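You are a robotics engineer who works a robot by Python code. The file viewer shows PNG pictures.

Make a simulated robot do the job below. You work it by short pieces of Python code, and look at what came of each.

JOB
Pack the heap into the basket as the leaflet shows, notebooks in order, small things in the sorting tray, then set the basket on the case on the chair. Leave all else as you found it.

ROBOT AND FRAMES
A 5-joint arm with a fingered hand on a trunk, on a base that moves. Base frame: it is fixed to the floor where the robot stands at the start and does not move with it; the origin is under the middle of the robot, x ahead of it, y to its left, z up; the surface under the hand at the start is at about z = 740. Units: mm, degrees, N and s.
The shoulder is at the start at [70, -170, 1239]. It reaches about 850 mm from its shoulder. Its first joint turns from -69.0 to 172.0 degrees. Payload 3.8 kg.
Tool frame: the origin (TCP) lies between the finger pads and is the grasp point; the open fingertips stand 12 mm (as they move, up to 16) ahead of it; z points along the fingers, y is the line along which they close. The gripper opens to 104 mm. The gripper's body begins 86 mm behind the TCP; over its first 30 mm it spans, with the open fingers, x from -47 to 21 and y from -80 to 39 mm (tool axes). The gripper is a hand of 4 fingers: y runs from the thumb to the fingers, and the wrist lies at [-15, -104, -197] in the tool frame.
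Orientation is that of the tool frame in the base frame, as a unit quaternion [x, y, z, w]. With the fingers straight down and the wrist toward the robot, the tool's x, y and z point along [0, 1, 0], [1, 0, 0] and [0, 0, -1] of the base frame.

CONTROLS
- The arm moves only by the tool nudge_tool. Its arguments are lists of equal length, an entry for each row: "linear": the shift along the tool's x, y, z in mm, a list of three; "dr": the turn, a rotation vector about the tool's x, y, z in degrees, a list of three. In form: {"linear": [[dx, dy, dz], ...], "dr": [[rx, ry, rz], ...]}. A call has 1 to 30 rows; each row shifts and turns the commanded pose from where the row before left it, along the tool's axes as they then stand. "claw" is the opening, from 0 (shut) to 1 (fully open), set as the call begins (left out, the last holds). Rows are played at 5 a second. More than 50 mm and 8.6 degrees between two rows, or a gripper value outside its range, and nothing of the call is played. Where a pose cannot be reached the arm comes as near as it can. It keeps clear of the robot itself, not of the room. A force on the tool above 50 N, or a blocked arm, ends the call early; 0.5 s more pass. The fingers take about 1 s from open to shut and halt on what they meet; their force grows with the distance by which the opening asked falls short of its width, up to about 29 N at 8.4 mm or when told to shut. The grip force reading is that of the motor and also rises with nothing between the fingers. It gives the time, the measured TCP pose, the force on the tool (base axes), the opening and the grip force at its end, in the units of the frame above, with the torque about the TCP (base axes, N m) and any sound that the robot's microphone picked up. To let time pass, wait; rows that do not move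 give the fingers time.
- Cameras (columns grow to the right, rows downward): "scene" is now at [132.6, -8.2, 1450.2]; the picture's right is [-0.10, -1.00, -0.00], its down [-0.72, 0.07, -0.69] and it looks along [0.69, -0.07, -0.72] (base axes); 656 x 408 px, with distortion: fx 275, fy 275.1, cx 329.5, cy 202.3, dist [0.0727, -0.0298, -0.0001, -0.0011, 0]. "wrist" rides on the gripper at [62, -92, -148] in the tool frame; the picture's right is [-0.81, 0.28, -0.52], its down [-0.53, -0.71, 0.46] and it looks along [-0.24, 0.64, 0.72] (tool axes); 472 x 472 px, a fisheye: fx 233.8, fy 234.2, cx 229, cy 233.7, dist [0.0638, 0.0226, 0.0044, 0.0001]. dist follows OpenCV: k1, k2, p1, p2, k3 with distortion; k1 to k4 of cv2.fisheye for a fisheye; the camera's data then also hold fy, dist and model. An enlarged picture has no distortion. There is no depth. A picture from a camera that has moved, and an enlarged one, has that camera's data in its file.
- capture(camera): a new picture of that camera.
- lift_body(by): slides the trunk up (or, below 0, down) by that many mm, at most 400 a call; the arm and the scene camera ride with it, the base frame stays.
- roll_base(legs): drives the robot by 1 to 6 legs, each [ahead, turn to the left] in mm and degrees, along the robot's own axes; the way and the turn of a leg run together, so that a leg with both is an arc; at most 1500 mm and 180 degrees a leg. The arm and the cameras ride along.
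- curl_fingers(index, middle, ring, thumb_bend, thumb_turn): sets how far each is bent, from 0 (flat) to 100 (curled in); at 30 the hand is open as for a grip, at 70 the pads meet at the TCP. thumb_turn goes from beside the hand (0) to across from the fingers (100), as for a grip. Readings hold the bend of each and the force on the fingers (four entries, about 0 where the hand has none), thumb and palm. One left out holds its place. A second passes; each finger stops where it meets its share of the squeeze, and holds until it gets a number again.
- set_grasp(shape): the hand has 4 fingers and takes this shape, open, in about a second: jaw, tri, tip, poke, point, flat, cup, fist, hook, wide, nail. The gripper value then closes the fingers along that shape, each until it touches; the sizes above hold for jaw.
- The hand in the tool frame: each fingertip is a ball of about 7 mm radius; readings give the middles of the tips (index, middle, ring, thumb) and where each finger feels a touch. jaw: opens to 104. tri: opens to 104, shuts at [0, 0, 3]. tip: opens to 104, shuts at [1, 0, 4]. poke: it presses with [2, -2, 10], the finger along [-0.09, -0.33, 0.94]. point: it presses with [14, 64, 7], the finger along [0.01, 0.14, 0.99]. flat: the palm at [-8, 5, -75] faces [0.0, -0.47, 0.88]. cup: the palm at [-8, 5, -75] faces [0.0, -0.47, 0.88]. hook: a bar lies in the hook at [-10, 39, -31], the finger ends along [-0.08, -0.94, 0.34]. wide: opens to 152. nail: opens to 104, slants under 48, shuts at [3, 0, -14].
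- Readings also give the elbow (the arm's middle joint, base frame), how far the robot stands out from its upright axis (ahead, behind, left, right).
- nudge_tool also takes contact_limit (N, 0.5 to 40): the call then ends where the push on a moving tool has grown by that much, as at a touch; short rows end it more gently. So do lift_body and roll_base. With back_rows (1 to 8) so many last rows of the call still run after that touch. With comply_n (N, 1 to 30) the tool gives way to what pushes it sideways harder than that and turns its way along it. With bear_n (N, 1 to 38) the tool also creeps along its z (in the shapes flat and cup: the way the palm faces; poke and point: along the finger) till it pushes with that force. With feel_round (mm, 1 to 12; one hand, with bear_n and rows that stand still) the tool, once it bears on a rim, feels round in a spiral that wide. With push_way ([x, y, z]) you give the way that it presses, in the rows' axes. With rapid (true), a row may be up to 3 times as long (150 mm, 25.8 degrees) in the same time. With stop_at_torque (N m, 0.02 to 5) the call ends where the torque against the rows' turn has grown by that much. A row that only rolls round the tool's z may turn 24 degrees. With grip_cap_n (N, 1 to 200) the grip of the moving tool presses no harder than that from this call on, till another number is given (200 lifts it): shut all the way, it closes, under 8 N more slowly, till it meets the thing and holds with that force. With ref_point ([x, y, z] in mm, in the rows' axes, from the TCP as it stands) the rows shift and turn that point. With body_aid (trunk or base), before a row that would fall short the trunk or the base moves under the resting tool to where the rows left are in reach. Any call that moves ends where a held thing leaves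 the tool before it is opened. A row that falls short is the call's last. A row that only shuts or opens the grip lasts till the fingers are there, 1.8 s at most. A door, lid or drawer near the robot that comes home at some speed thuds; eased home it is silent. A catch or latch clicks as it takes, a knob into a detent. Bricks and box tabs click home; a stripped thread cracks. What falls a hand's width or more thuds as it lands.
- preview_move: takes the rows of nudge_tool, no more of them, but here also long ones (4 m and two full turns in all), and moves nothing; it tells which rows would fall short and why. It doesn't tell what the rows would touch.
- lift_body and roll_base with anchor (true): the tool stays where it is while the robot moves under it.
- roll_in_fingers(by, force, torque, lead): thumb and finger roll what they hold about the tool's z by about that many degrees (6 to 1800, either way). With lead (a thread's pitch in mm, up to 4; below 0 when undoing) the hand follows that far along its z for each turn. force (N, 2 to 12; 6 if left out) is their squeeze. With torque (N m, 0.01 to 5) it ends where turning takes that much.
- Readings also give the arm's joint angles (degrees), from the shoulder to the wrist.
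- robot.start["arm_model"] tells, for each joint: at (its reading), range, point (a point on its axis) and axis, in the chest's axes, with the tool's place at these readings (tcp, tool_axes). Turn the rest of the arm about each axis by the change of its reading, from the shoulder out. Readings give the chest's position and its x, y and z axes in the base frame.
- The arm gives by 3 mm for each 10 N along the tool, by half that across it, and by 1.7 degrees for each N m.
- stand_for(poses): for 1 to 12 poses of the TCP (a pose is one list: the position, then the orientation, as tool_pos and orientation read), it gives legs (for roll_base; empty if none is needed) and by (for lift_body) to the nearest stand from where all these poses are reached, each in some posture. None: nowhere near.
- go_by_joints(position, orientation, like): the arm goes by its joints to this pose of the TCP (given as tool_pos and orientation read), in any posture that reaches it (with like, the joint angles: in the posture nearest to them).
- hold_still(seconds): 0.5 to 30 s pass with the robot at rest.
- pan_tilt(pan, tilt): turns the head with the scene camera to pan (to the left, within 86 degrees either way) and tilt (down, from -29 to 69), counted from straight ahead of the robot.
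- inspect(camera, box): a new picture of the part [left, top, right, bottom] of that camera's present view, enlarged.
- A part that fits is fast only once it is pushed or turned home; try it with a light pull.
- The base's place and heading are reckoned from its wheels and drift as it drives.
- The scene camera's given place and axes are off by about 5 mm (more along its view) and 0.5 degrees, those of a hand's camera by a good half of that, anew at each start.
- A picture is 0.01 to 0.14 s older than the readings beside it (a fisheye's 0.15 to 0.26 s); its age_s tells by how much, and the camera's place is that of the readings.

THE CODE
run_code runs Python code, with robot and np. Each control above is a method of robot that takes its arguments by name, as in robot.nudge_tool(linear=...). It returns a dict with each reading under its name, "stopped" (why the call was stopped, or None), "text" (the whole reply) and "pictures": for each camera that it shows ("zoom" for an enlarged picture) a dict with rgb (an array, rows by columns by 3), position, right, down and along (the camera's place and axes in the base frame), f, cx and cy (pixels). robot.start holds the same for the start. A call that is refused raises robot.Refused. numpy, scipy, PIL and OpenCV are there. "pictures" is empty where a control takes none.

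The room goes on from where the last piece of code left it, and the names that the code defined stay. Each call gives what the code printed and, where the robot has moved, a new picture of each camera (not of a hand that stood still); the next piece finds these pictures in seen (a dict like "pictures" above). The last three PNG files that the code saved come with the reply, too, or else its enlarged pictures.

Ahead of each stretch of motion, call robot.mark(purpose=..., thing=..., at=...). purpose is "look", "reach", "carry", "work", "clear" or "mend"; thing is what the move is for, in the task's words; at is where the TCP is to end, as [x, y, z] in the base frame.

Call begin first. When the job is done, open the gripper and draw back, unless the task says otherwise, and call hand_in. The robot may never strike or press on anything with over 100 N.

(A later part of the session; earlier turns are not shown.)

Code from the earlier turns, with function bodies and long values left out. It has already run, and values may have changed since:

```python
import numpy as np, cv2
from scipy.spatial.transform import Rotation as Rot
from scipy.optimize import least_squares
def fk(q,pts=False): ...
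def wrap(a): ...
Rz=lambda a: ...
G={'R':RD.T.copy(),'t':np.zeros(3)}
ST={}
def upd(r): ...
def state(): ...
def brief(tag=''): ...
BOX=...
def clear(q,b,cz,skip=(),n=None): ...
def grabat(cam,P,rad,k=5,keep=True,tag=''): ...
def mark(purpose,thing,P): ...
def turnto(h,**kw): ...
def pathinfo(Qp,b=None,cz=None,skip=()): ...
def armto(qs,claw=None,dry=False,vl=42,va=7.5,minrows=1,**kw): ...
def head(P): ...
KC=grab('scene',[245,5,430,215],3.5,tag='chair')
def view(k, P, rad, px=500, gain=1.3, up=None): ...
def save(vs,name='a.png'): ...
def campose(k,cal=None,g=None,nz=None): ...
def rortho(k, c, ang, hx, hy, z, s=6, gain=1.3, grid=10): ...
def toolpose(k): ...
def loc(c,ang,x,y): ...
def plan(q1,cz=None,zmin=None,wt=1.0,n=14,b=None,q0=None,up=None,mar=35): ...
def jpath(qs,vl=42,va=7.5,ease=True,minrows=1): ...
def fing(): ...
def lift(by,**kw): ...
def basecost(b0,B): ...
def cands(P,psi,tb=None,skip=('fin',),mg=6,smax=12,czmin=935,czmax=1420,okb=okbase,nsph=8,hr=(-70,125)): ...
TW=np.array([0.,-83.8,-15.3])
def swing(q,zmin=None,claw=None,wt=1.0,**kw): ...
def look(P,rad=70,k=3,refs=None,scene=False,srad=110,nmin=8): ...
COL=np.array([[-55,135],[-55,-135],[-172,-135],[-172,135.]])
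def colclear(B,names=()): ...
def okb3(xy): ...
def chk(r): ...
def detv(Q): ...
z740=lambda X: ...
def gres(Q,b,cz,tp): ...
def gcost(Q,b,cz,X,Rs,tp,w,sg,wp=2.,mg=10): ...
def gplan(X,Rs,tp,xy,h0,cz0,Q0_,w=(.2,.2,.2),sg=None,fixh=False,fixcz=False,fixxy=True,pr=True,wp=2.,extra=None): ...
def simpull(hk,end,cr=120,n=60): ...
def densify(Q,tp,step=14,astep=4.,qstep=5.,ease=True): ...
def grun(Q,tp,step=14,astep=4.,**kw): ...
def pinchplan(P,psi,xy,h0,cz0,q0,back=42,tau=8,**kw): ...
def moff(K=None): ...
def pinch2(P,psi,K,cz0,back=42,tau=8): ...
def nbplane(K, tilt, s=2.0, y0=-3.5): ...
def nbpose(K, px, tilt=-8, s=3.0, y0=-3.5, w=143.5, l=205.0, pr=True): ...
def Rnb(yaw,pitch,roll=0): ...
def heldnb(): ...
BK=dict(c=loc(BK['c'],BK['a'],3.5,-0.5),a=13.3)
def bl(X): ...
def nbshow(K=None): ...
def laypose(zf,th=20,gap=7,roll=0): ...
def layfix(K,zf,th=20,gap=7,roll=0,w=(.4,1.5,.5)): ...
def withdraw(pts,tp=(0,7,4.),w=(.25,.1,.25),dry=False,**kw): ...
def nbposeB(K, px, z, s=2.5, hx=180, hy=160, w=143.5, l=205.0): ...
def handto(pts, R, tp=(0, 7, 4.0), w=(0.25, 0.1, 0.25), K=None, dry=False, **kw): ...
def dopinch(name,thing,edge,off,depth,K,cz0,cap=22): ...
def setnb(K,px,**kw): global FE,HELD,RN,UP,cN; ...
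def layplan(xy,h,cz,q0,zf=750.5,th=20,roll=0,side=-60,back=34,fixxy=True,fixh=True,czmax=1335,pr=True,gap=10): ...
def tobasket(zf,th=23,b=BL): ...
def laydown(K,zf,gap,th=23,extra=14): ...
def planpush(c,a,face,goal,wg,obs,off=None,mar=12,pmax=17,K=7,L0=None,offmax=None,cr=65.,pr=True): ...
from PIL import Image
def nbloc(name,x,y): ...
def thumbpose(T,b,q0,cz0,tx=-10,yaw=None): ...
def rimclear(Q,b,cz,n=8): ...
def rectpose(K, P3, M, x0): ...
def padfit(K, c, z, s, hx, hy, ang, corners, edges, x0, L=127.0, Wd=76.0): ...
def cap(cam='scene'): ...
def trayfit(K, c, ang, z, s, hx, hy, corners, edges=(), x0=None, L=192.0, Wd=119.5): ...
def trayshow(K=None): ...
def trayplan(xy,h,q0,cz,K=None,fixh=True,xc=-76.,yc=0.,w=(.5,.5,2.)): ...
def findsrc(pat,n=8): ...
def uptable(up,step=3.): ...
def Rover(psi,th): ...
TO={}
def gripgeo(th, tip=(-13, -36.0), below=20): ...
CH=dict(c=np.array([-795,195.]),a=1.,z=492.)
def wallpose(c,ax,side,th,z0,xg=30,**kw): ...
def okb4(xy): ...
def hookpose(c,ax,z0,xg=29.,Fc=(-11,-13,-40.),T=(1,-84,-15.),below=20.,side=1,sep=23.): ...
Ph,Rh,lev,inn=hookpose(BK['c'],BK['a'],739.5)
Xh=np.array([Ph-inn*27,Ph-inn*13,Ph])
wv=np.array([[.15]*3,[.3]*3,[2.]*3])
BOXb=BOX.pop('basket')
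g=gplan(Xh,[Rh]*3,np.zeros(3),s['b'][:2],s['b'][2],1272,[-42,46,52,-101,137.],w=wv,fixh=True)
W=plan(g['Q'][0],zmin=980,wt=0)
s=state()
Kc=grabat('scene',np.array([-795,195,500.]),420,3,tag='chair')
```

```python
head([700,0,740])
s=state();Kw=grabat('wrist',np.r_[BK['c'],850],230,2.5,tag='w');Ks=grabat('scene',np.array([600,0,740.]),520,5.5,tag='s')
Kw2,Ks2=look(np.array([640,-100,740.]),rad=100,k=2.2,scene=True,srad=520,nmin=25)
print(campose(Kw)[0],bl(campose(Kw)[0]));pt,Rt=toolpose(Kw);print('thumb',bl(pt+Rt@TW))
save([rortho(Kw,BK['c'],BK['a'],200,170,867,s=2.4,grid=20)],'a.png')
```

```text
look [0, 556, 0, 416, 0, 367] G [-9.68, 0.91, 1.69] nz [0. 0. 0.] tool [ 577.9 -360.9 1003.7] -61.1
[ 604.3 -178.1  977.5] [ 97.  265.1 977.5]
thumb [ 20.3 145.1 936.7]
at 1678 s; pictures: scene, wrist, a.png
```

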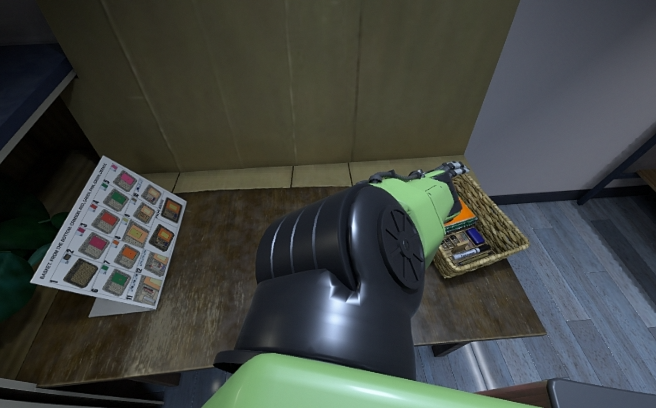

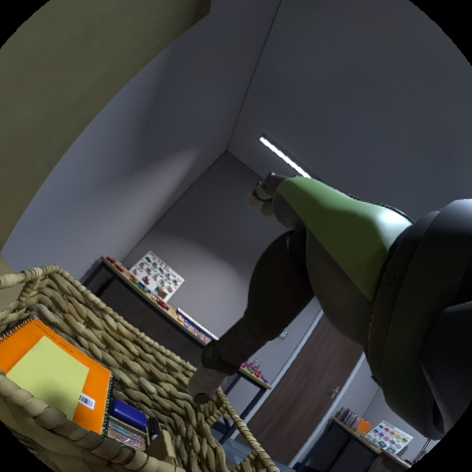

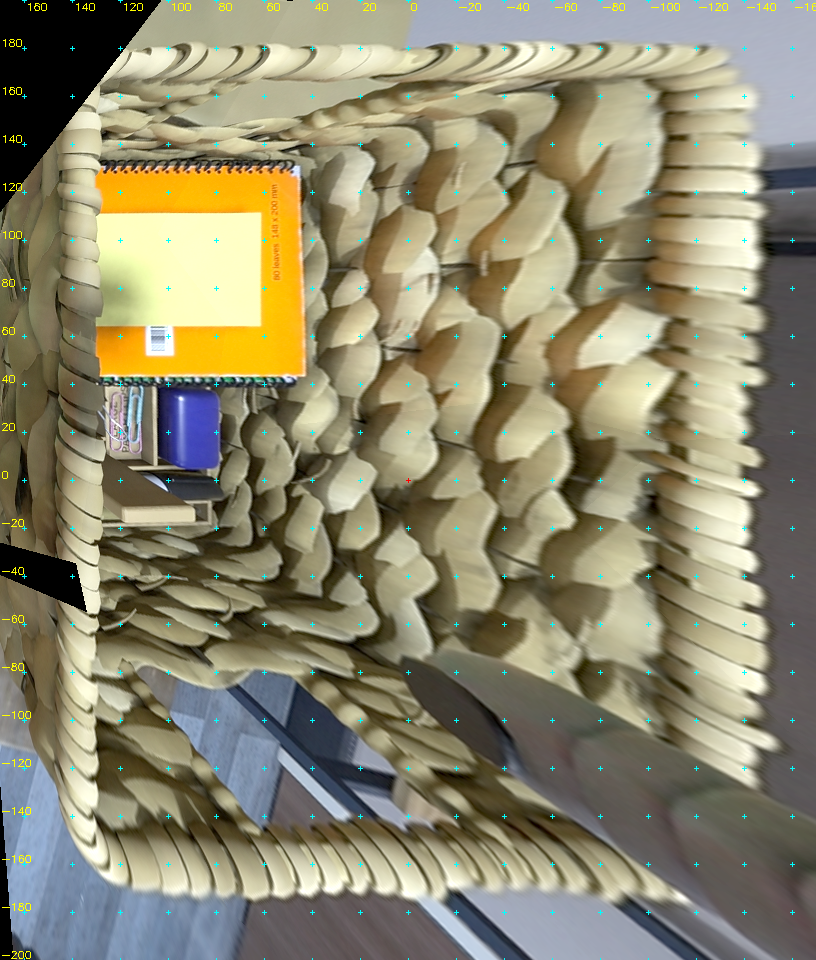

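```python
BKg=dict(c=loc(BK['c'],BK['a'],1,3),a=BK['a'])
Ph,Rh,lev,inn=hookpose(BKg['c'],BKg['a'],739.5+1.5)
dp,dR=moff(Kw);print(dp,np.degrees(Rot.from_matrix(dR).as_rotvec()))
Xh=np.array([Ph-inn*27,Ph-inn*13,Ph]);s=state()
BOXb=BOX.pop('basket');g=gplan(Xh-dp,[dR.T@Rh]*3,np.zeros(3),s['b'][:2],s['b'][2],1277,s['q'],w=wv,fixh=True);BOX['basket']=BOXb;GH=g
chk(armto(g['Q'][0],grip_cap_n=8))
s=state();print('thumb',bl(s['p']+s['R']@TW))
chk(lift(g['cz']+118-s['cz']));chk(lift(-118,contact_limit=3));brief();fing()
s=state();print('thumb',bl(s['p']+s['R']@TW))
Kw=grabat('wrist',s['p']+s['R']@[0,-40,-20],90,2.5,tag='w')
```

```text
[ 0.4  2.  -0.3] [0.  0.1 0. ]
c0.0 b [-8.3 -1.4 74.7] cz1275 q0 [ -42.   46.   56. -105.  137.] q1 [ -42.   46.   50. -100.  138.] err 0.0 rot0 [-0. -0. -0.] rot1 [ 0. -0.  0.] max [0. 0. 0.] det 34..35 s9/11
rows 2 z 1004..1008 tilt max 64 clear (86, 'basket', 11)
thumb [ 26.2 155.3 942.3]
 stop: None p [ 583.  -349.5  842.5] yaw -61.5 z [  6.1 -50.9] b [-8.5 -0.6 74.7] cz 1278.5 q [ -41.4   46.2   55.  -104.8  137.4] F [-0.3, 0.1, -1.4] w 151.4 gf 0.1 
  ff [0.0, 0.1, 0.0, 0.1, 0.0, 0.1] touch None tips [7.2, 82.1, -14.2] [0.3, -82.9, -15.4]
thumb [ 27.9 155.2 775.6]
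at 1688 s; pictures: scene, wrist, 4701_zoom.png, 4702_zoom.png, 4703_zoom.png
```

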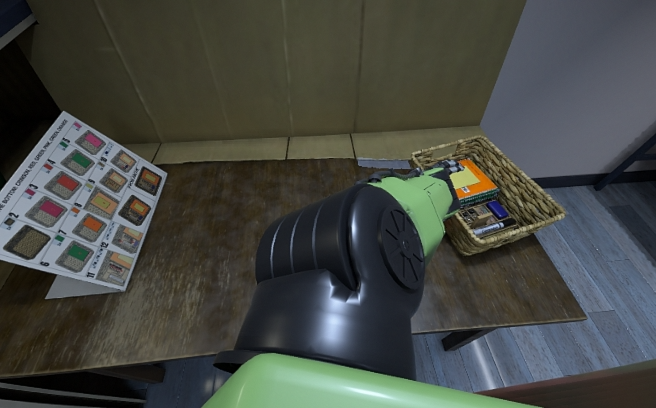

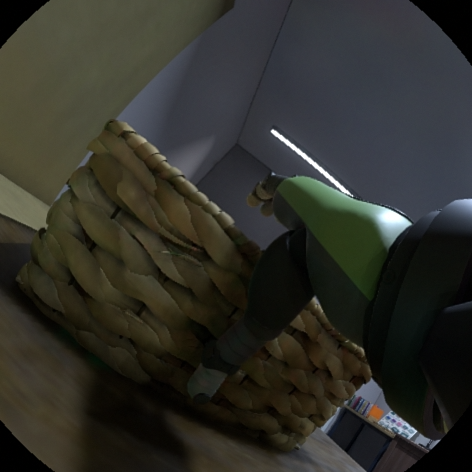

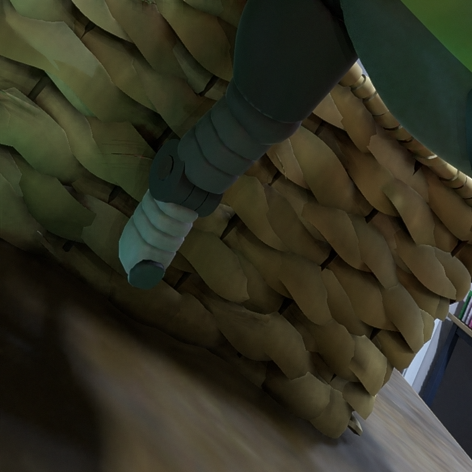

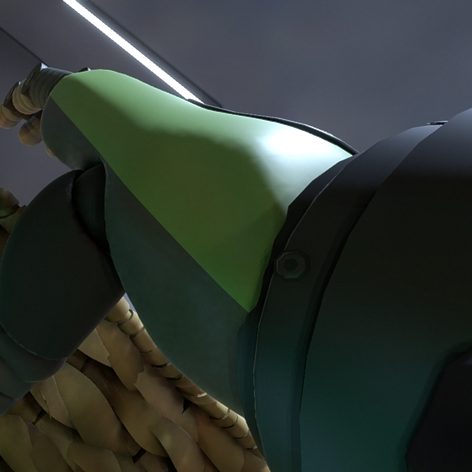

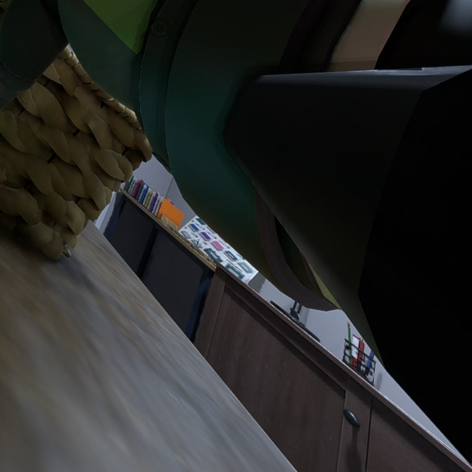

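```python
F0=robot.hold_still(seconds=.5);upd(F0);print(F0['force'],F0['moment']);FM0=(np.array(F0['force']),np.array(F0['moment']))
s=state();dp,dR=moff();Xh=np.array([Ph-inn*13,Ph,Ph+inn*5])
BOXb=BOX.pop('basket');g=gplan(Xh-dp,[dR.T@Rh]*3,np.zeros(3),s['b'][:2],s['b'][2],s['cz'],s['q'],w=np.array([[.3]*3,[1]*3,[1]*3]),fixh=True,fixcz=True);BOX['basket']=BOXb
grun(g['Q'],np.zeros(3),step=5,contact_limit=2);fing()
s=state();print('thumb',bl(s['p']+s['R']@TW),'tcp err',s['p']-Ph)
```

```text
[0.2, -0.9, 0.1] [0.0, 0.0, 0.0]
c0.1 b [-8.5 -0.6 74.7] cz1278 q0 [ -41.   46.   53. -102.  137.] q1 [-41.  46.  49. -98. 137.] err 0.0 rot0 [ 0. -0.  0.] rot1 [ 0. -0.  0.] max [0. 0. 0.] det 34..34 s9/11
rows 8 dq end [-0.3  0.2  1.9 -2.2 -0.2]
 stop: stopped in row 7: the force on the tool changed by as much as was asked; the commanded pose now lies on the row's line, as far along as the tool got p [ 590.1 -368.8  842.5] yaw -60.3 z [  5.8 -51. ] b [-8.6 -1.1 74.7] cz 1273.0 q [ -41.6   46.3   50.8 -100.4  136.9] F [-0.2, 0.6, -0.6] w 151.5 gf 0.1 
  ff [0.0, 0.0, 0.1, 0.0, 0.8, 0.0] touch [None, None, None, [-0.9, -59.8, -20.0]] tips [7.2, 82.1, -14.2] [-0.5, -84.6, -15.2]
thumb [ 29.6 134.7 775.6] tcp err [-0.3  4.4  0. ]
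at 1690 s; pictures: scene, wrist
```

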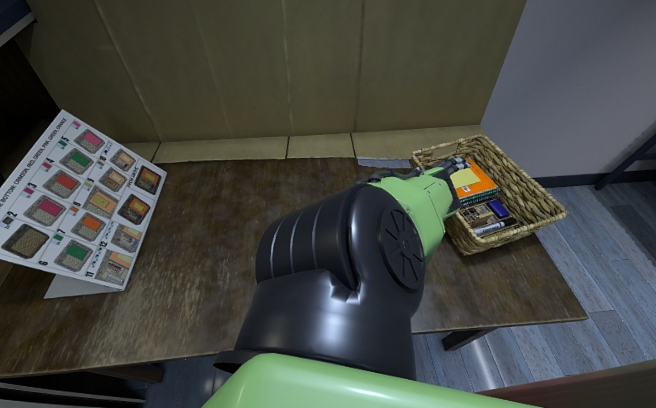

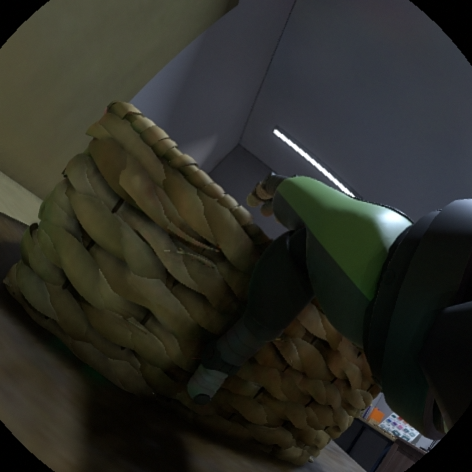

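```python
print(ST['r']['bend'])
upd(robot.curl_fingers(thumb_bend=7));fing();print(ST['r']['bend'],ST['r']['fingertips'],ST['r']['force'])
upd(robot.curl_fingers(index=78,middle=78,ring=78));fing();print(ST['r']['bend'],ST['r']['fingertips'],ST['r']['force'])
```

```text
[15.0, 16.0, 13.0, 0.0, 100.0]
  ff [0.1, 0.0, 0.0, 0.1, 2.9, 0.0] touch [None, None, None, [-3.2, -58.8, -20.0]] tips [7.2, 82.1, -14.2] [-2.9, -81.2, -12.2]
[15.0, 16.0, 13.0, 4.0, 100.0] [[7.2, 82.1, -14.2], [-11.5, 84.2, -14.1], [-27.9, 83.5, -17.6], [-2.9, -81.2, -12.2]] [1.8, 1.9, -2.0]
  ff [0.0, 0.0, 0.1, 0.1, 3.3, 0.0] touch [None, None, None, [-2.7, -76.3, -5.5]] tips [13.1, 68.6, -6.8] [-3.4, -79.4, -10.6]
[25.0, 24.0, 23.0, 0.0, 100.0] [[13.1, 68.6, -6.8], [-13.6, 71.2, -6.8], [-36.5, 69.0, -7.7], [-3.4, -79.4, -10.6]] [1.3, 1.8, -1.7]
at 1694 s; pictures: scene, wrist
```

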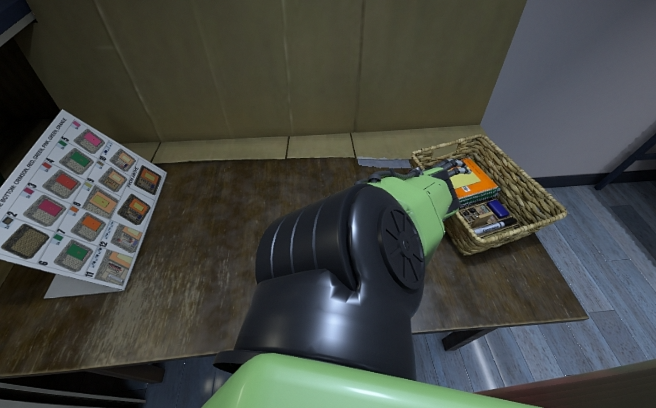

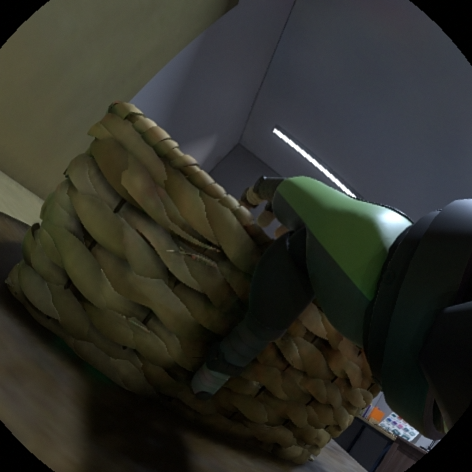

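```python
r=upd(robot.hold_still(seconds=.5));fing();print(r['bend'],r['fingertips'],r['force'],r['gripper_force']);print(r['text'][:900])
```

```text
ff [0.0, 0.1, 0.0, 0.1, 3.3, 0.0] touch [None, None, None, [-3.3, -76.6, -5.9]] tips [11.1, 61.6, -5.0] [-3.4, -79.4, -10.6]
[32.0, 29.0, 29.0, 0.0, 100.0] [[11.1, 61.6, -5.0], [-12.5, 63.3, -4.7], [-35.3, 61.2, -5.2], [-3.4, -79.4, -10.6]] [0.5, 3.9, -1.5] 2.2
clock: 1694.3
tool_pos: [431.6, -559.3, 840.5]
orientation: [0.851, -0.026, -0.114, 0.512]
force: [0.5, 3.9, -1.5]
mean force: [0.68, 3.07, -0.96]
moment: [0.18, -0.07, -0.03]
gripper_width: 126.6
gripper_force: 2.2
shape: fingers
bend: [32.0, 29.0, 29.0, 0.0, 100.0]
finger forces: [0.0, 0.1, 0.0, 0.1, 3.3, 0.0]
fingertips: [[11.1, 61.6, -5.0], [-12.5, 63.3, -4.7], [-35.3, 61.2, -5.2], [-3.4, -79.4, -10.6]]
touch: [-, -, -, [-3.3, -76.6, -5.9]]
joint angles: [-41.4, 46.3, 0.0, 50.6, 0.0, -100.3, 136.9]
elbow: [298.1, -296.8, 1075.1]
trunk travel left (down, up): [-725.0, 215.0]
robot x, y, heading: [2.9, -4.2, 54.2]
stands out: [272.0, 272.0, 309.0, 716.0]
chest position: [0.5, -2.3, 1273.0]
chest axes: [[0.587, 0.8096, -0.0004], [-0.8096, 0.587, 0.0003], [0.0004, 0.0001, 1.0]]
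head pan, tilt: [-80.3, 52.6]
stops so far: 1, the hardest at 60 N
at 1694 s; pictures: scene, wrist
```

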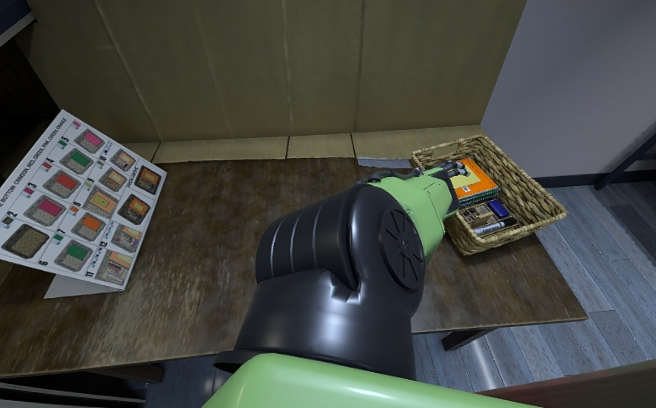

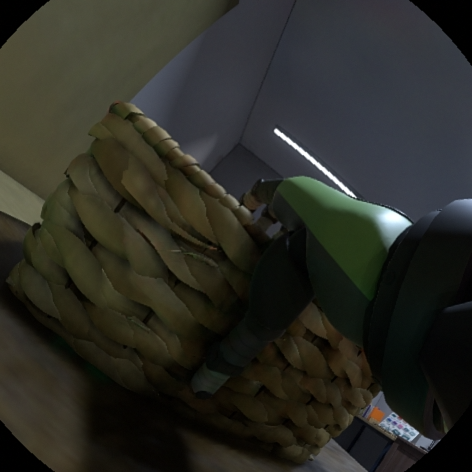

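```python
for i in range(4):
    r=upd(robot.hold_still(seconds=1.4));print(r['bend'],r['fingertips'],r['finger forces'],r.get('touch'),r['force'])
    if min(r['bend'][:3])>=75 or max(r['finger forces'][:3])>1.5: break
```

```text
[46.0, 43.0, 46.0, 0.0, 100.0] [[9.9, 40.9, -0.2], [-11.9, 43.6, -1.8], [-31.7, 38.9, -3.0], [-3.4, -79.4, -10.6]] [0.0, 0.0, 0.0, 0.1, 3.3, 0.2] [None, None, None, [-2.7, -76.1, -6.0]] [1.3, 4.2, -1.5]
[57.0, 56.0, 65.0, 0.0, 100.0] [[8.3, 26.6, 0.3], [-12.5, 28.4, -0.4], [-29.2, 17.7, -6.3], [-3.4, -79.4, -10.6]] [0.1, 0.1, 0.1, 0.0, 3.3, 0.0] [None, None, None, [-3.3, -75.5, -5.4]] [0.3, 3.2, -0.4]
[71.0, 71.0, 73.0, 0.0, 100.0] [[7.0, 11.7, -2.0], [-11.0, 13.2, -4.0], [-26.7, 3.8, -8.4], [-3.4, -79.4, -10.6]] [0.0, 0.0, 0.0, 0.1, 3.2, 0.0] [None, None, None, [-3.6, -75.5, -5.6]] [0.3, 3.4, -1.0]
[75.0, 75.0, 78.0, 0.0, 100.0] [[6.8, -1.4, -5.7], [-9.7, -0.1, -9.5], [-25.2, -7.3, -14.6], [-3.4, -79.4, -10.6]] [0.0, 0.1, 0.0, 0.1, 3.3, 0.0] [None, None, None, [-2.7, -76.4, -5.9]] [0.6, 3.0, -0.9]
at 1700 s; pictures: scene, wrist
```

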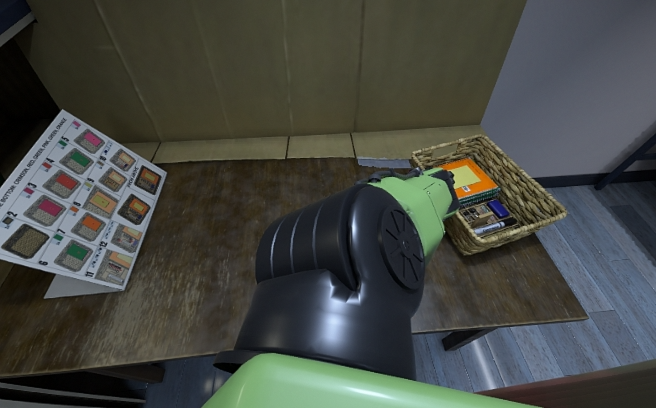

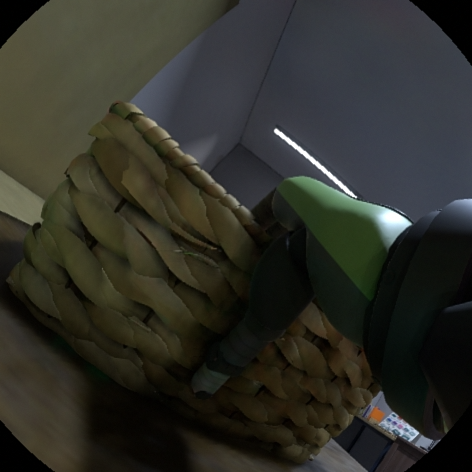

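```python
def hs(r=None):
    r=ST['r'] if r is None else r;print(r['clock'],'bend',r['bend'],'ff',r['finger forces'],'gf',r['gripper_force'],'F',r['force'],'M',r['moment']);print('   tips',r['fingertips'],'\n   touch',r.get('touch'))
upd(robot.curl_fingers(index=100,middle=100,ring=100));hs()
for i in range(3):
    r=upd(robot.hold_still(seconds=.8));hs()
    if min(r['finger forces'][:3])>1.2: break
```

```text
1701.2 bend [82.0, 83.0, 84.0, 0.0, 100.0] ff [0.0, 0.0, 1.1, 0.1, 3.5, 0.2] gf 2.2 F [0.6, 2.6, -0.2] M [0.15, -0.06, -0.06]
   tips [[4.6, -15.7, -17.9], [-9.6, -14.4, -23.2], [-23.2, -18.0, -28.7], [-3.4, -79.4, -10.6]] 
   touch [None, None, [-22.4, -21.5, -32.6], [-3.3, -76.2, -5.7]]
1702.0 bend [84.0, 87.0, 85.0, 0.0, 100.0] ff [0.0, 2.0, 4.1, 0.0, 6.1, 0.0] gf 5.9 F [1.0, 0.5, 3.8] M [0.45, -0.03, -0.05]
   tips [[4.1, -16.6, -23.2], [-10.1, -18.2, -29.7], [-23.0, -20.8, -28.9], [-3.4, -79.4, -10.6]] 
   touch [None, [-10.6, -21.4, -33.6], [-22.6, -22.2, -33.4], [-3.2, -76.6, -6.0]]
1702.8 bend [85.0, 87.0, 85.0, 0.0, 100.0] ff [0.0, 2.1, 4.2, 0.0, 5.5, 0.1] gf 6.1 F [1.0, 0.0, 4.5] M [0.56, -0.02, 0.03]
   tips [[4.0, -17.7, -24.5], [-10.1, -18.2, -29.7], [-23.0, -19.7, -29.7], [-3.4, -79.4, -10.6]] 
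   touch [None, [-9.8, -21.0, -33.6], [-23.2, -23.5, -32.7], [-3.6, -76.1, -6.1]]
1703.6 bend [85.0, 87.0, 85.0, 0.0, 100.0] ff [0.0, 2.3, 4.2, 0.0, 5.4, 0.0] gf 5.3 F [0.4, 0.0, 5.2] M [0.56, -0.02, 0.01]
   tips [[4.0, -17.7, -24.5], [-10.1, -18.2, -29.7], [-23.0, -19.7, -29.7], [-3.4, -79.4, -10.6]] 
   touch [None, [-10.1, -20.6, -33.7], [-23.4, -23.1, -32.8], [-3.2, -75.8, -6.6]]
at 1704 s; pictures: scene, wrist
```

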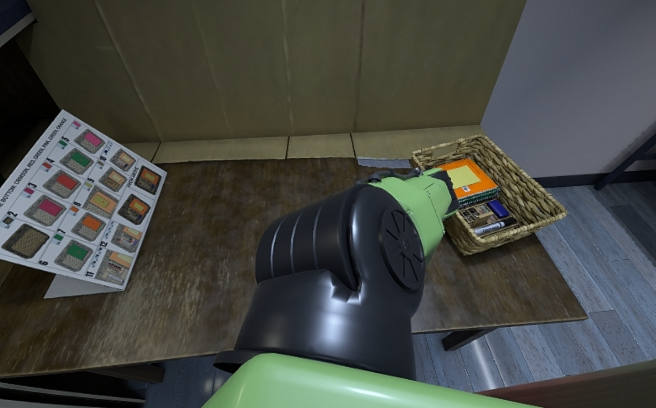

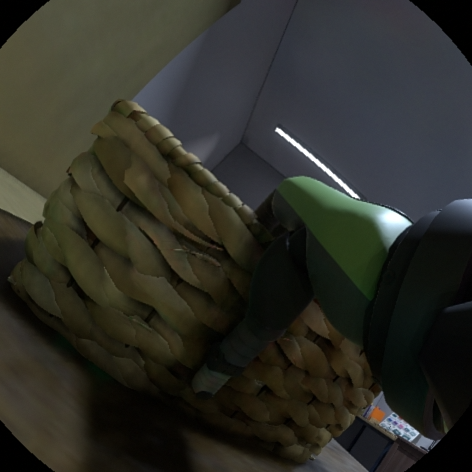

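```python
upd(robot.nudge_tool(linear=[[0,0,0]],dr=[[0,0,0]],grip_cap_n=200));hs()
upd(robot.curl_fingers(index=100,middle=100,ring=100));hs()
r=upd(robot.hold_still(seconds=1));hs();brief()
```

```text
1704.2 bend [87.0, 87.0, 85.0, 0.0, 100.0] ff [2.1, 2.1, 3.8, 0.0, 6.6, 0.0] gf 7.1 F [0.1, 0.4, 4.2] M [0.63, -0.03, -0.04]
   tips [[3.9, -16.9, -30.8], [-10.1, -18.2, -29.7], [-23.0, -19.7, -29.7], [-3.4, -79.4, -10.6]] 
   touch [[3.9, -20.8, -34.6], [-9.6, -20.9, -33.8], [-23.5, -22.8, -33.4], [-3.2, -76.3, -7.9]]
1705.3 bend [89.0, 88.0, 86.0, 0.0, 100.0] ff [11.7, 3.8, 5.9, 0.1, 15.0, 0.0] gf 18.2 F [-3.3, -2.7, 15.0] M [1.64, -0.15, -0.01]
   tips [[3.6, -17.6, -35.8], [-9.8, -17.4, -34.6], [-23.3, -20.3, -33.0], [-4.6, -80.3, -11.6]] 
   touch [[4.7, -21.7, -38.2], [-8.9, -20.9, -37.9], [-23.8, -22.2, -36.7], [-3.4, -77.7, -7.6]]
1706.3 bend [89.0, 88.0, 86.0, 0.0, 100.0] ff [12.9, 3.7, 5.7, 0.1, 14.6, 0.0] gf 18.5 F [-4.0, -3.1, 18.8] M [1.7, -0.12, 0.01]
   tips [[3.5, -15.5, -35.7], [-9.8, -17.4, -34.6], [-23.3, -19.5, -34.3], [-4.6, -80.3, -11.6]] 
   touch [[5.1, -21.4, -38.3], [-9.5, -20.6, -38.6], [-22.3, -23.1, -36.5], [-4.4, -75.8, -7.2]]
 stop: None p [ 592.8 -372.6  834. ] yaw -61.2 z [  5.6 -50.1] b [-11.3   0.7  74.7] cz 1273.4 q [-40.   46.   48.1 -97.3 136.2] F [-4.0, -3.1, 18.8] w 53.5 gf 18.5
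at 1706 s; pictures: scene, wrist
```

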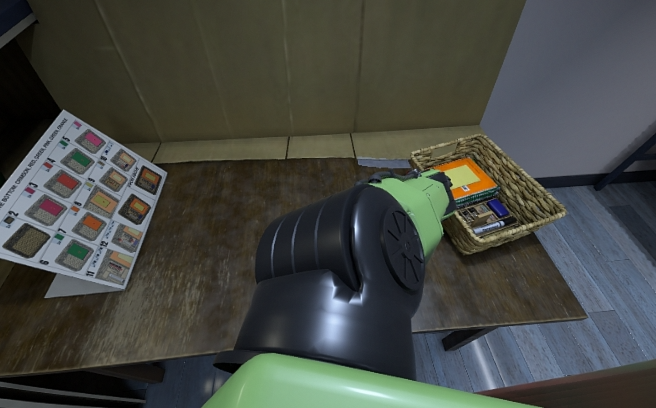

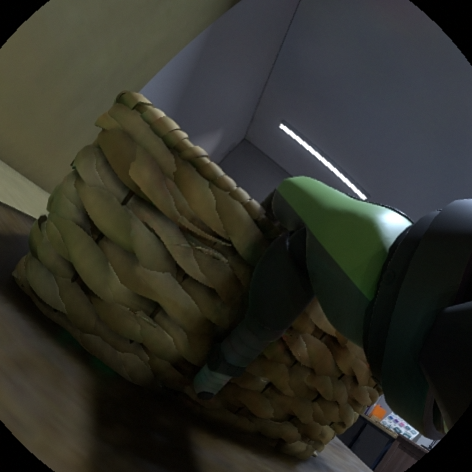

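```python
def wallref():
    K=grabat('wrist',state()['p']+state()['R']@[60,-50,-10],110,2.2,tag='w');return K
Kref=wallref();Ksr=grabat('scene',np.r_[BK['c'],820],260,5,tag='s')
save([rortho(Ksr,BK['c'],BK['a'],200,170,867,s=2.2,grid=20)],'a.png')
def FD():
    r=ST['r'];return np.round(G['R']@np.array(r['force']),1),np.round(Rz(-BK['a'])@G['R']@np.array(r['moment']),2)
def pitchof(): return np.degrees(-np.arcsin(state()['R'][2,2]))
mark('carry','basket',[-795,120,600])
for d in (10,10):
    chk(lift(d));print('z %.1f pitch %.1f'%(state()['p'][2],pitchof()),FD());hs()
```

```text
z 842.5 pitch 28.1 (array([ -0.6,   0.3, -11.8]), array([ 0.8,  0.1, -0.1]))
1707.1 bend [89.0, 88.0, 86.0, 0.0, 100.0] ff [11.5, 4.4, 7.1, 0.1, 24.8, 0.0] gf 23.6 F [-0.4, 0.5, -11.8] M [0.86, -0.01, -0.07]
   tips [[3.4, -16.9, -36.0], [-9.5, -18.5, -32.4], [-22.7, -20.2, -32.1], [-2.7, -81.3, -12.3]] 
   touch [[3.0, -20.1, -38.8], [-9.4, -20.3, -36.6], [-23.2, -22.9, -36.2], [-3.1, -78.1, -8.1]]
z 854.8 pitch 27.2 (array([  0.4,   1.2, -11.8]), array([0.9, 0.2, 0. ]))
1708.0 bend [89.0, 87.0, 84.0, 0.0, 100.0] ff [8.7, 5.7, 12.7, 0.1, 28.7, 0.0] gf 28.2 F [0.8, 1.0, -11.8] M [0.97, 0.11, 0.01]
   tips [[4.0, -17.8, -35.7], [-8.5, -16.4, -31.8], [-23.3, -18.2, -29.4], [-6.2, -81.8, -11.8]] 
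   touch [[1.9, -21.1, -39.2], [-11.3, -20.9, -35.3], [-24.3, -20.8, -32.0], [-4.6, -77.8, -8.0]]
at 1708 s; pictures: scene, wrist, a.png
```

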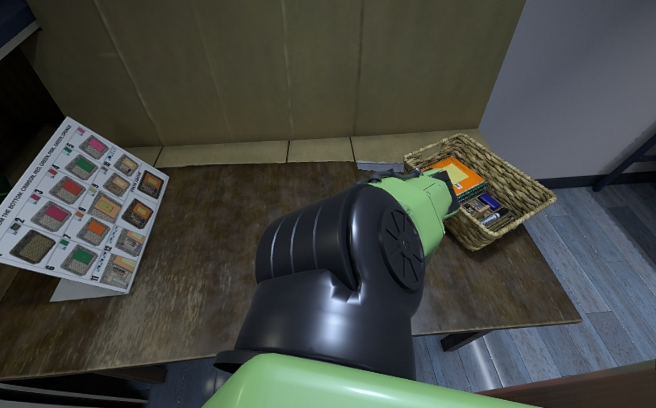

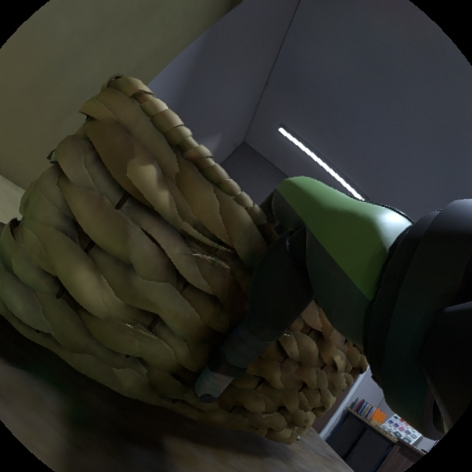

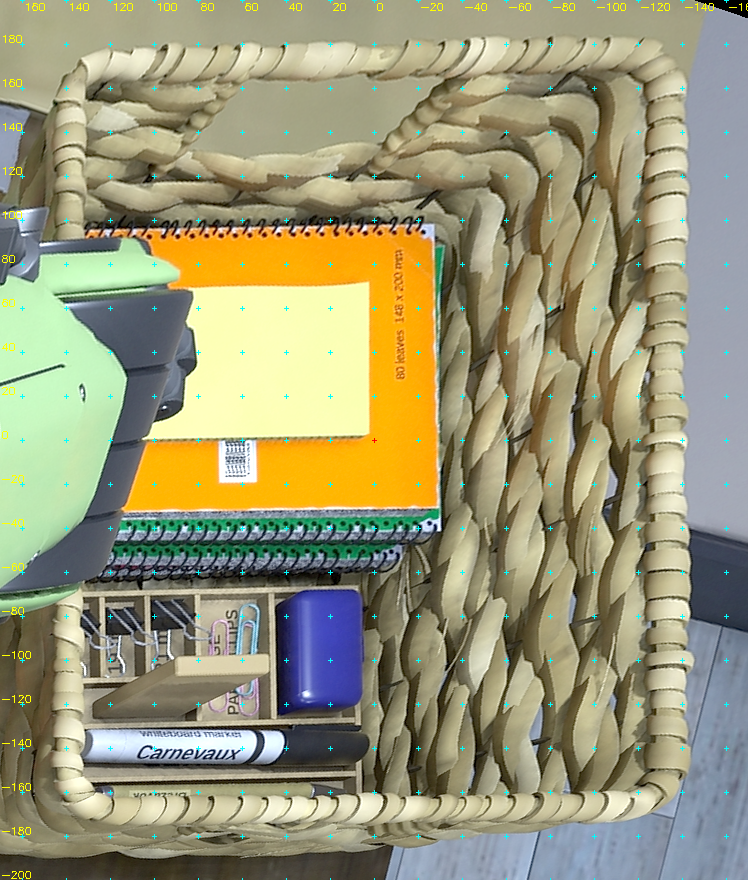

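```python
Ks=grabat('scene',np.r_[BK['c'],820],270,5,tag='s');Kw=wallref()
save([rortho(Ks,BK['c'],BK['a'],220,200,880,s=2.2,grid=20)],'a.png')
v=view(Kw,np.r_[loc(BK['c'],BK['a'],90,125),765],130,px=900,gain=1.8,up=np.array([0,0,1.]));Image.fromarray(v['rgb']).save('b.png')
```

```text
at 1708 s; pictures: a.png, b.png
```

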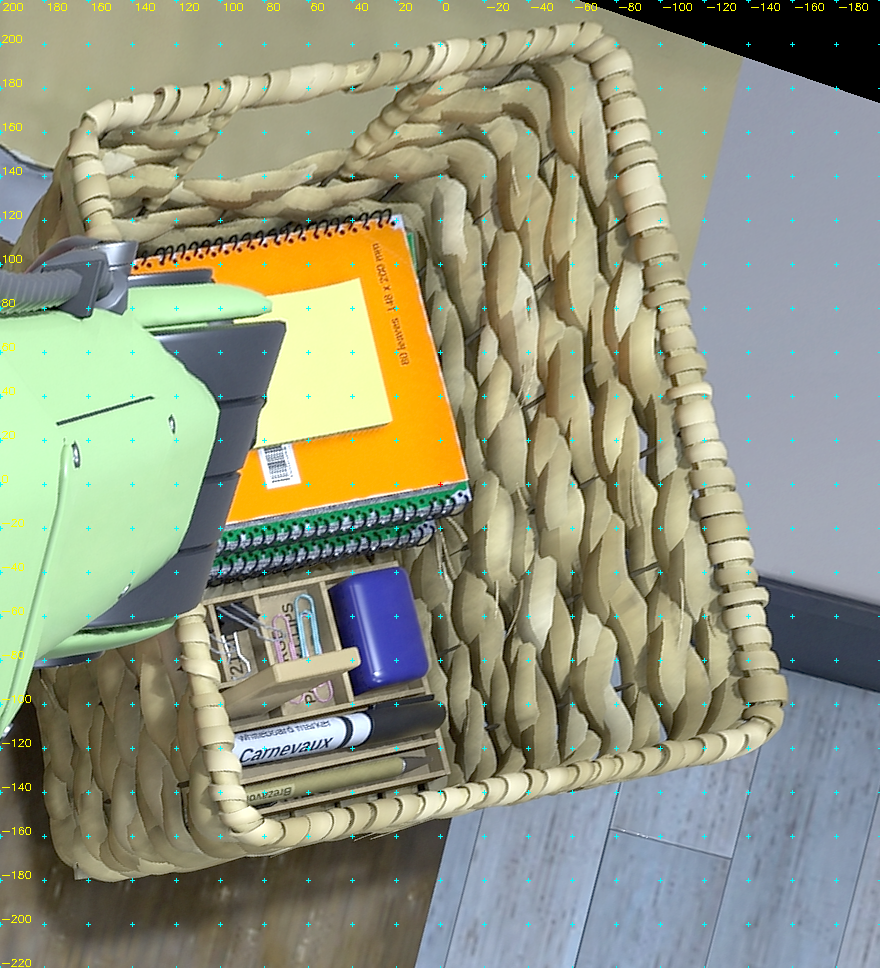

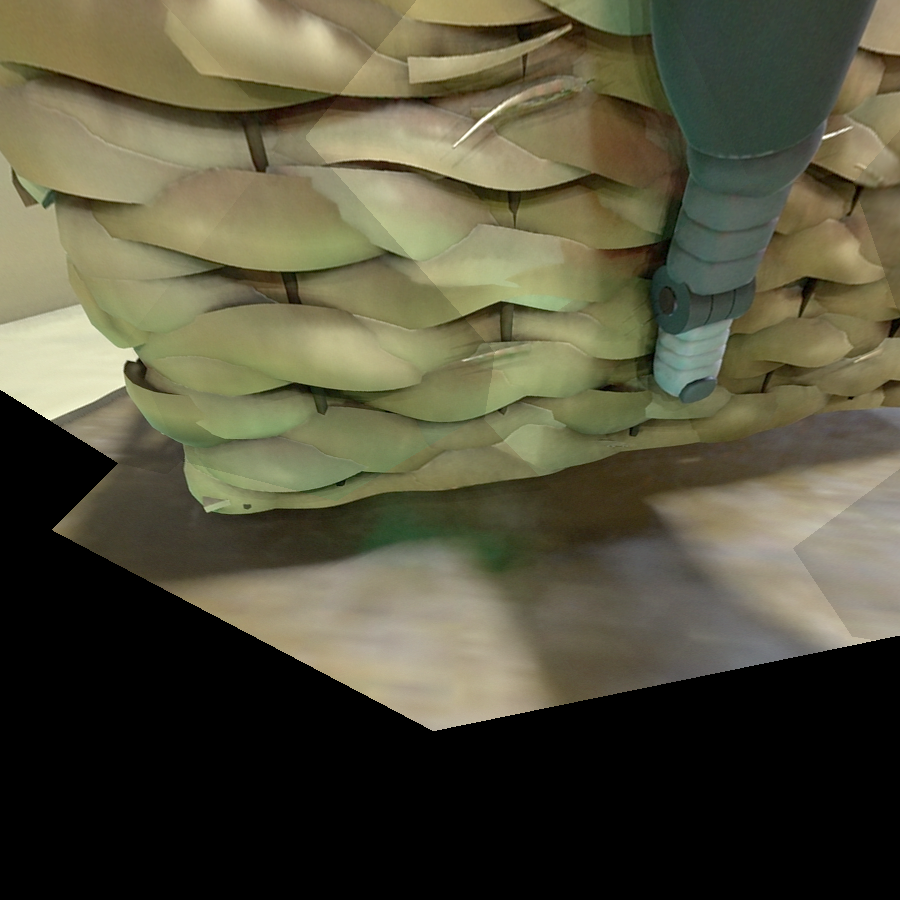

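```python
def basketfit(K,c,ang,z,s,hx,hy,lines,pts=(),pr=True,R0=None,o0=None):
    # lines: {'F','N','L','R': [px..]}; pts: [(model xyz, px)]; model origin = middle of the outer bottom
    pc=campose(K)[0];ray=lambda p:(lambda P:(P-pc)/np.linalg.norm(P-pc))(np.r_[loc(c,ang,hx-p[1]/s,hy-p[0]/s),z])
    LN=dict(F=([173,0,127.5],1),N=([-166,0,127.5],1),L=([0,133,127.5],0),R=([0,-132,127.5],0));R0=Rz(ang) if R0 is None else R0;o0=np.r_[c,z-127.5] if o0 is None else o0
    def f(x):
        R=R0@Rot.from_rotvec(x[3:]/100).as_matrix();O=o0+x[:3];o=[]
        for k,ps in lines.items():
            A=O+R@LN[k][0]-pc;n=np.cross(A,R[:,LN[k][1]]);n/=np.linalg.norm(n);o+=[n@ray(p)*np.linalg.norm(A) for p in ps]
        for M,p in pts:
            X=O+R@np.array(M,float)-pc;o+=list((X/np.linalg.norm(X)-ray(p))*np.linalg.norm(X))
        return np.array(o)
    r=least_squares(f,np.zeros(6));R=R0@Rot.from_rotvec(r.x[3:]/100).as_matrix();O=o0+r.x[:3]
    if pr: print('rms %.2f'%np.sqrt(np.mean(r.fun**2)));bshow(O,R)
    return O,R
def bshow(O,R):
    X=np.array([O+R@[a*158+3,b*116,0] for a,b in((1,1),(1,-1),(-1,-1),(-1,1))])
    print('O',np.round(O,1),'yaw %.1f far end up %.1f left side up %.1f'%(np.degrees(np.arctan2(R[1,0],R[0,0])),np.degrees(np.arcsin(R[2,0])),np.degrees(np.arcsin(R[2,1]))),'bottom z FL FR NR NL',np.round(X[:,2]))
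print('ref');O0,RB0=basketfit(Ksr,BK['c'],BK['a'],867,2.2,200,170,dict(F=[(130,65),(350,61),(580,59)],R=[(668,130),(668,440),(668,730)],N=[(130,808),(370,808),(600,805)],L=[(70,130),(68,200),(66,650),(68,750)]),[((150,-101.3,55.5),(435,224)),((6.4,-100.3,56.5),(438,509)),((120,-66,58),(369,283)),((43,-66,58),(369,435))])
O1,RB1=basketfit(Ks,BK['c'],BK['a'],880,2.2,220,200,dict(F=[(150,108),(320,80),(540,45)],R=[(622,95),(690,400),(760,660)],N=[(330,825),(560,778),(700,748)],L=[(92,170),(200,660),(222,770)]),[((150,-101.3,55.5),(402,214)),((6.4,-100.3,56.5),(467,482)),((120,-66,58),(360,279)),((43,-66,58),(392,424))])
```

```text
ref
rms 0.56
O [ 570.7 -458.4  739.9] yaw 13.4 far end up 0.2 left side up -1.6 bottom z FL FR NR NL [737. 744. 743. 736.]
rms 0.62
O [ 592.7 -450.3  744.5] yaw 25.3 far end up -0.9 left side up 3.2 bottom z FL FR NR NL [748. 736. 740. 753.]
at 1708 s; pictures: none, as the robot has not moved
```

```python
chk(lift(25,contact_limit=30));print('z %.1f pitch %.1f'%(state()['p'][2],pitchof()),FD());hs()
Ka=wallref();r=upd(robot.hold_still(seconds=3));hs();print([l for l in r['text'].split('\n') if 'mean' in l]);Kb=wallref()
def shift(Ka,Kb):
    pt,Rt=toolpose(Ka);P=pt+Rt@[35,-45,-25];va=view(Ka,P,45,px=500,gain=2.)['rgb'];pt,Rt=toolpose(Kb);vb=view(Kb,pt+Rt@[35,-45,-25],45,px=500,gain=2.)['rgb']
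    ga,gb=[cv2.cvtColor(v,cv2.COLOR_RGB2GRAY) for v in(va,vb)];p=cv2.goodFeaturesToTrack(ga[:,:300],200,.01,8);q,st,e=cv2.calcOpticalFlowPyrLK(ga,gb,p,None,winSize=(31,31),maxLevel=4)
    d=(q-p)[st[:,0]==1,0]*90/500;print('wall shift mm',np.round(np.median(d,0),2),'spread',np.round(np.std(d,0),2),len(d));return va,vb
va,vb=shift(Ka,Kb)
Ks=grabat('scene',np.r_[BK['c'],850],280,5,tag='s');save([rortho(Ks,BK['c'],BK['a'],220,200,900,s=2.2,grid=20)],'a.png')
```

```text
z 879.9 pitch 26.5 (array([  0.8,  -0.1, -14.6]), array([1. , 0.3, 0. ]))
1710.6 bend [89.0, 87.0, 84.0, 0.0, 100.0] ff [10.8, 6.2, 13.2, 0.1, 31.7, 0.0] gf 30.3 F [0.7, -0.4, -14.6] M [1.01, 0.2, 0.02]
   tips [[4.0, -17.8, -35.7], [-8.5, -16.4, -31.8], [-22.4, -17.2, -28.5], [-6.5, -81.2, -12.7]] 
   touch [[1.5, -21.1, -38.6], [-11.3, -20.7, -34.8], [-24.4, -20.5, -30.9], [-5.9, -78.9, -9.4]]
1713.6 bend [89.0, 87.0, 84.0, 0.0, 100.0] ff [10.7, 6.2, 13.4, 0.1, 31.7, 0.0] gf 31.7 F [-0.2, -0.4, -12.8] M [1.04, 0.23, -0.02]
   tips [[4.0, -17.8, -35.7], [-8.5, -16.4, -31.8], [-22.4, -17.2, -28.5], [-6.5, -81.2, -12.7]] 
   touch [[1.4, -20.5, -38.7], [-10.7, -21.2, -35.4], [-23.8, -19.7, -31.0], [-5.5, -77.5, -8.3]]
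['mean force: [-0.06, 0.08, -13.66]']
wall shift mm [-0.1  0. ] spread [0.6 0.4] 200
at 1714 s; pictures: scene, wrist, a.png
```

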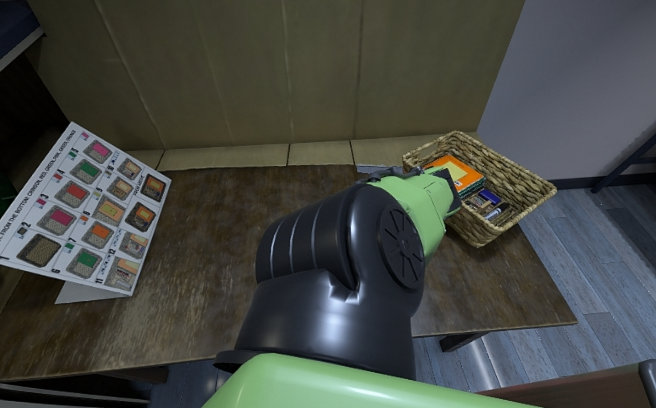

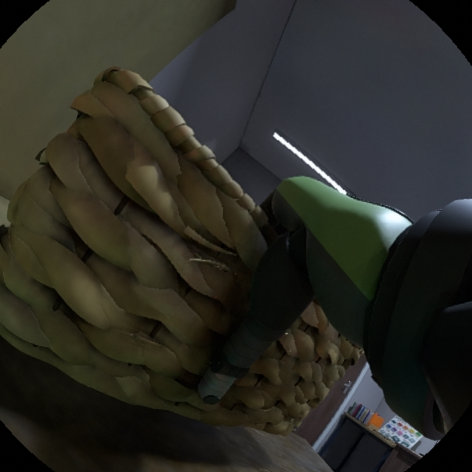

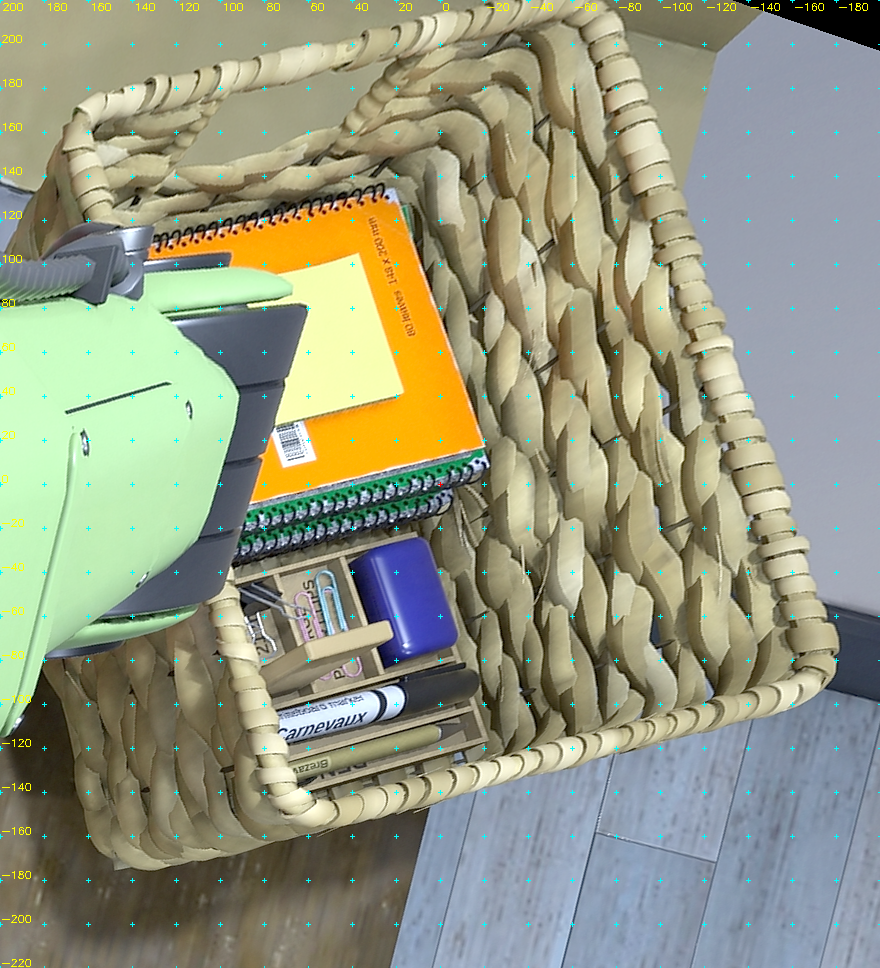

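```python
O2,RB2=basketfit(Ks,BK['c'],BK['a'],900,2.2,220,200,dict(F=[(150,96),(330,60),(530,18)],R=[(612,70),(715,350),(800,600)],N=[(380,800),(600,742),(750,700)],L=[(88,170),(228,620),(272,760)]),[((150,-101.3,55.5),(397,191)),((6.4,-100.3,56.5),(483,447)),((120,-66,58),(360,254)),((43,-66,58),(403,393))])
s=state();pt,Rt=toolpose(Ks) if False else (s['p'],s['R'])
oB=Rt.T@(O2-pt);RB=Rt.T@RB2;print(oB)
print('contacts in basket',np.round([RB.T@(np.array(t)-oB) for t in ST['r']['touch']],1))
r=ST['r'];print('COM in basket x,y',RB2.T@(pt-O2),FD())
```

```text
rms 0.77
O [ 600.5 -453.8  770. ] yaw 28.5 far end up -2.6 left side up 3.2 bottom z FL FR NR NL [769. 756. 771. 783.]
[  8.3 -61.  123. ]
contacts in basket [[ 42.4 123.2 104.3]
 [ 29.9 124.1 103.7]
 [ 16.  123.5 104.7]
 [ 27.7 123.5  41. ]]
COM in basket x,y [ 28.7  81.6 107. ] (array([ -0. ,  -0.4, -12.8]), array([ 1. ,  0.4, -0. ]))
at 1714 s; pictures: none, as the robot has not moved
```

```python
s=state();print(s['b'],COL.tolist())
def bcorn(b,cz,q=None):
    q=state()['q'] if q is None else q;p,R=fk(q);C=Rz(b[2]);P=C@p+[b[0],b[1],cz];R=C@R
    return np.array([P+R@(oB+RB@[a*x+3,c*y,z]) for x,y,z in((158,116,0),(176,138,133)) for a,c in((1,1),(1,-1),(-1,-1),(-1,1))])
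b1=np.r_[s['b'][:2]-330*np.array([np.cos(np.radians(s['b'][2])),np.sin(np.radians(s['b'][2]))]),s['b'][2]]
for h in range(75,211,15):
    b=np.r_[b1[:2],h];X=bcorn(b,s['cz']+90)
    d={k:round(np.linalg.norm(np.maximum(np.maximum(np.array(lo)-X,X-np.array(hi)),0),axis=1).min()) for k,(lo,hi) in BOX.items() if k!='basket'}
    print(h,np.round(X.mean(0)),d,'col',np.round(colclear(b[None])))
save([rortho(KC,np.array([-795,195.]),90,400,400,492,s=1.0,grid=40),rortho(Kc,np.array([-795,195.]),90,400,400,492,s=1.0,grid=40)],'a.png');print(campose(Kc)[0])
```

```text
[-6.1 -1.4 74.7] [[-55.0, 135.0], [-55.0, -135.0], [-172.0, -135.0], [-172.0, 135.0]]
75 [ 524. -769.  928.] {'desk': 116, 'wall': 251, 'leaf': 1124, 'leaf2': 1185, 'cab': 1345} col [192.]
90 [ 619. -594.  928.] {'desk': 104, 'wall': 129, 'leaf': 933, 'leaf2': 993, 'cab': 1153} col [173.]
105 [ 666. -400.  928.] {'desk': 104, 'wall': 96, 'leaf': 740, 'leaf2': 798, 'cab': 958} col [133.]
120 [ 661. -201.  928.] {'desk': 104, 'wall': 128, 'leaf': 557, 'leaf2': 612, 'cab': 772} col [106.]
135 [604. -10. 928.] {'desk': 104, 'wall': 225, 'leaf': 398, 'leaf2': 448, 'cab': 608} col [92.]
150 [501. 160. 928.] {'desk': 104, 'wall': 296, 'leaf': 211, 'leaf2': 254, 'cab': 414} col [94.]
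165 [356. 297. 928.] {'desk': 104, 'wall': 412, 'leaf': 68, 'leaf2': 99, 'cab': 259} col [110.]
180 [181. 392. 928.] {'desk': 117, 'wall': 572, 'leaf': 201, 'leaf2': 235, 'cab': 161} col [136.]
195 [-12. 439. 928.] {'desk': 123, 'wall': 766, 'leaf': 234, 'leaf2': 239, 'cab': 127} col [108.]
210 [-211.  434.  928.] {'desk': 272, 'wall': 980, 'leaf': 418, 'leaf2': 412, 'cab': 160} col [93.]
[ -59.3   68.5 1632.5]
at 1714 s; pictures: a.png
```

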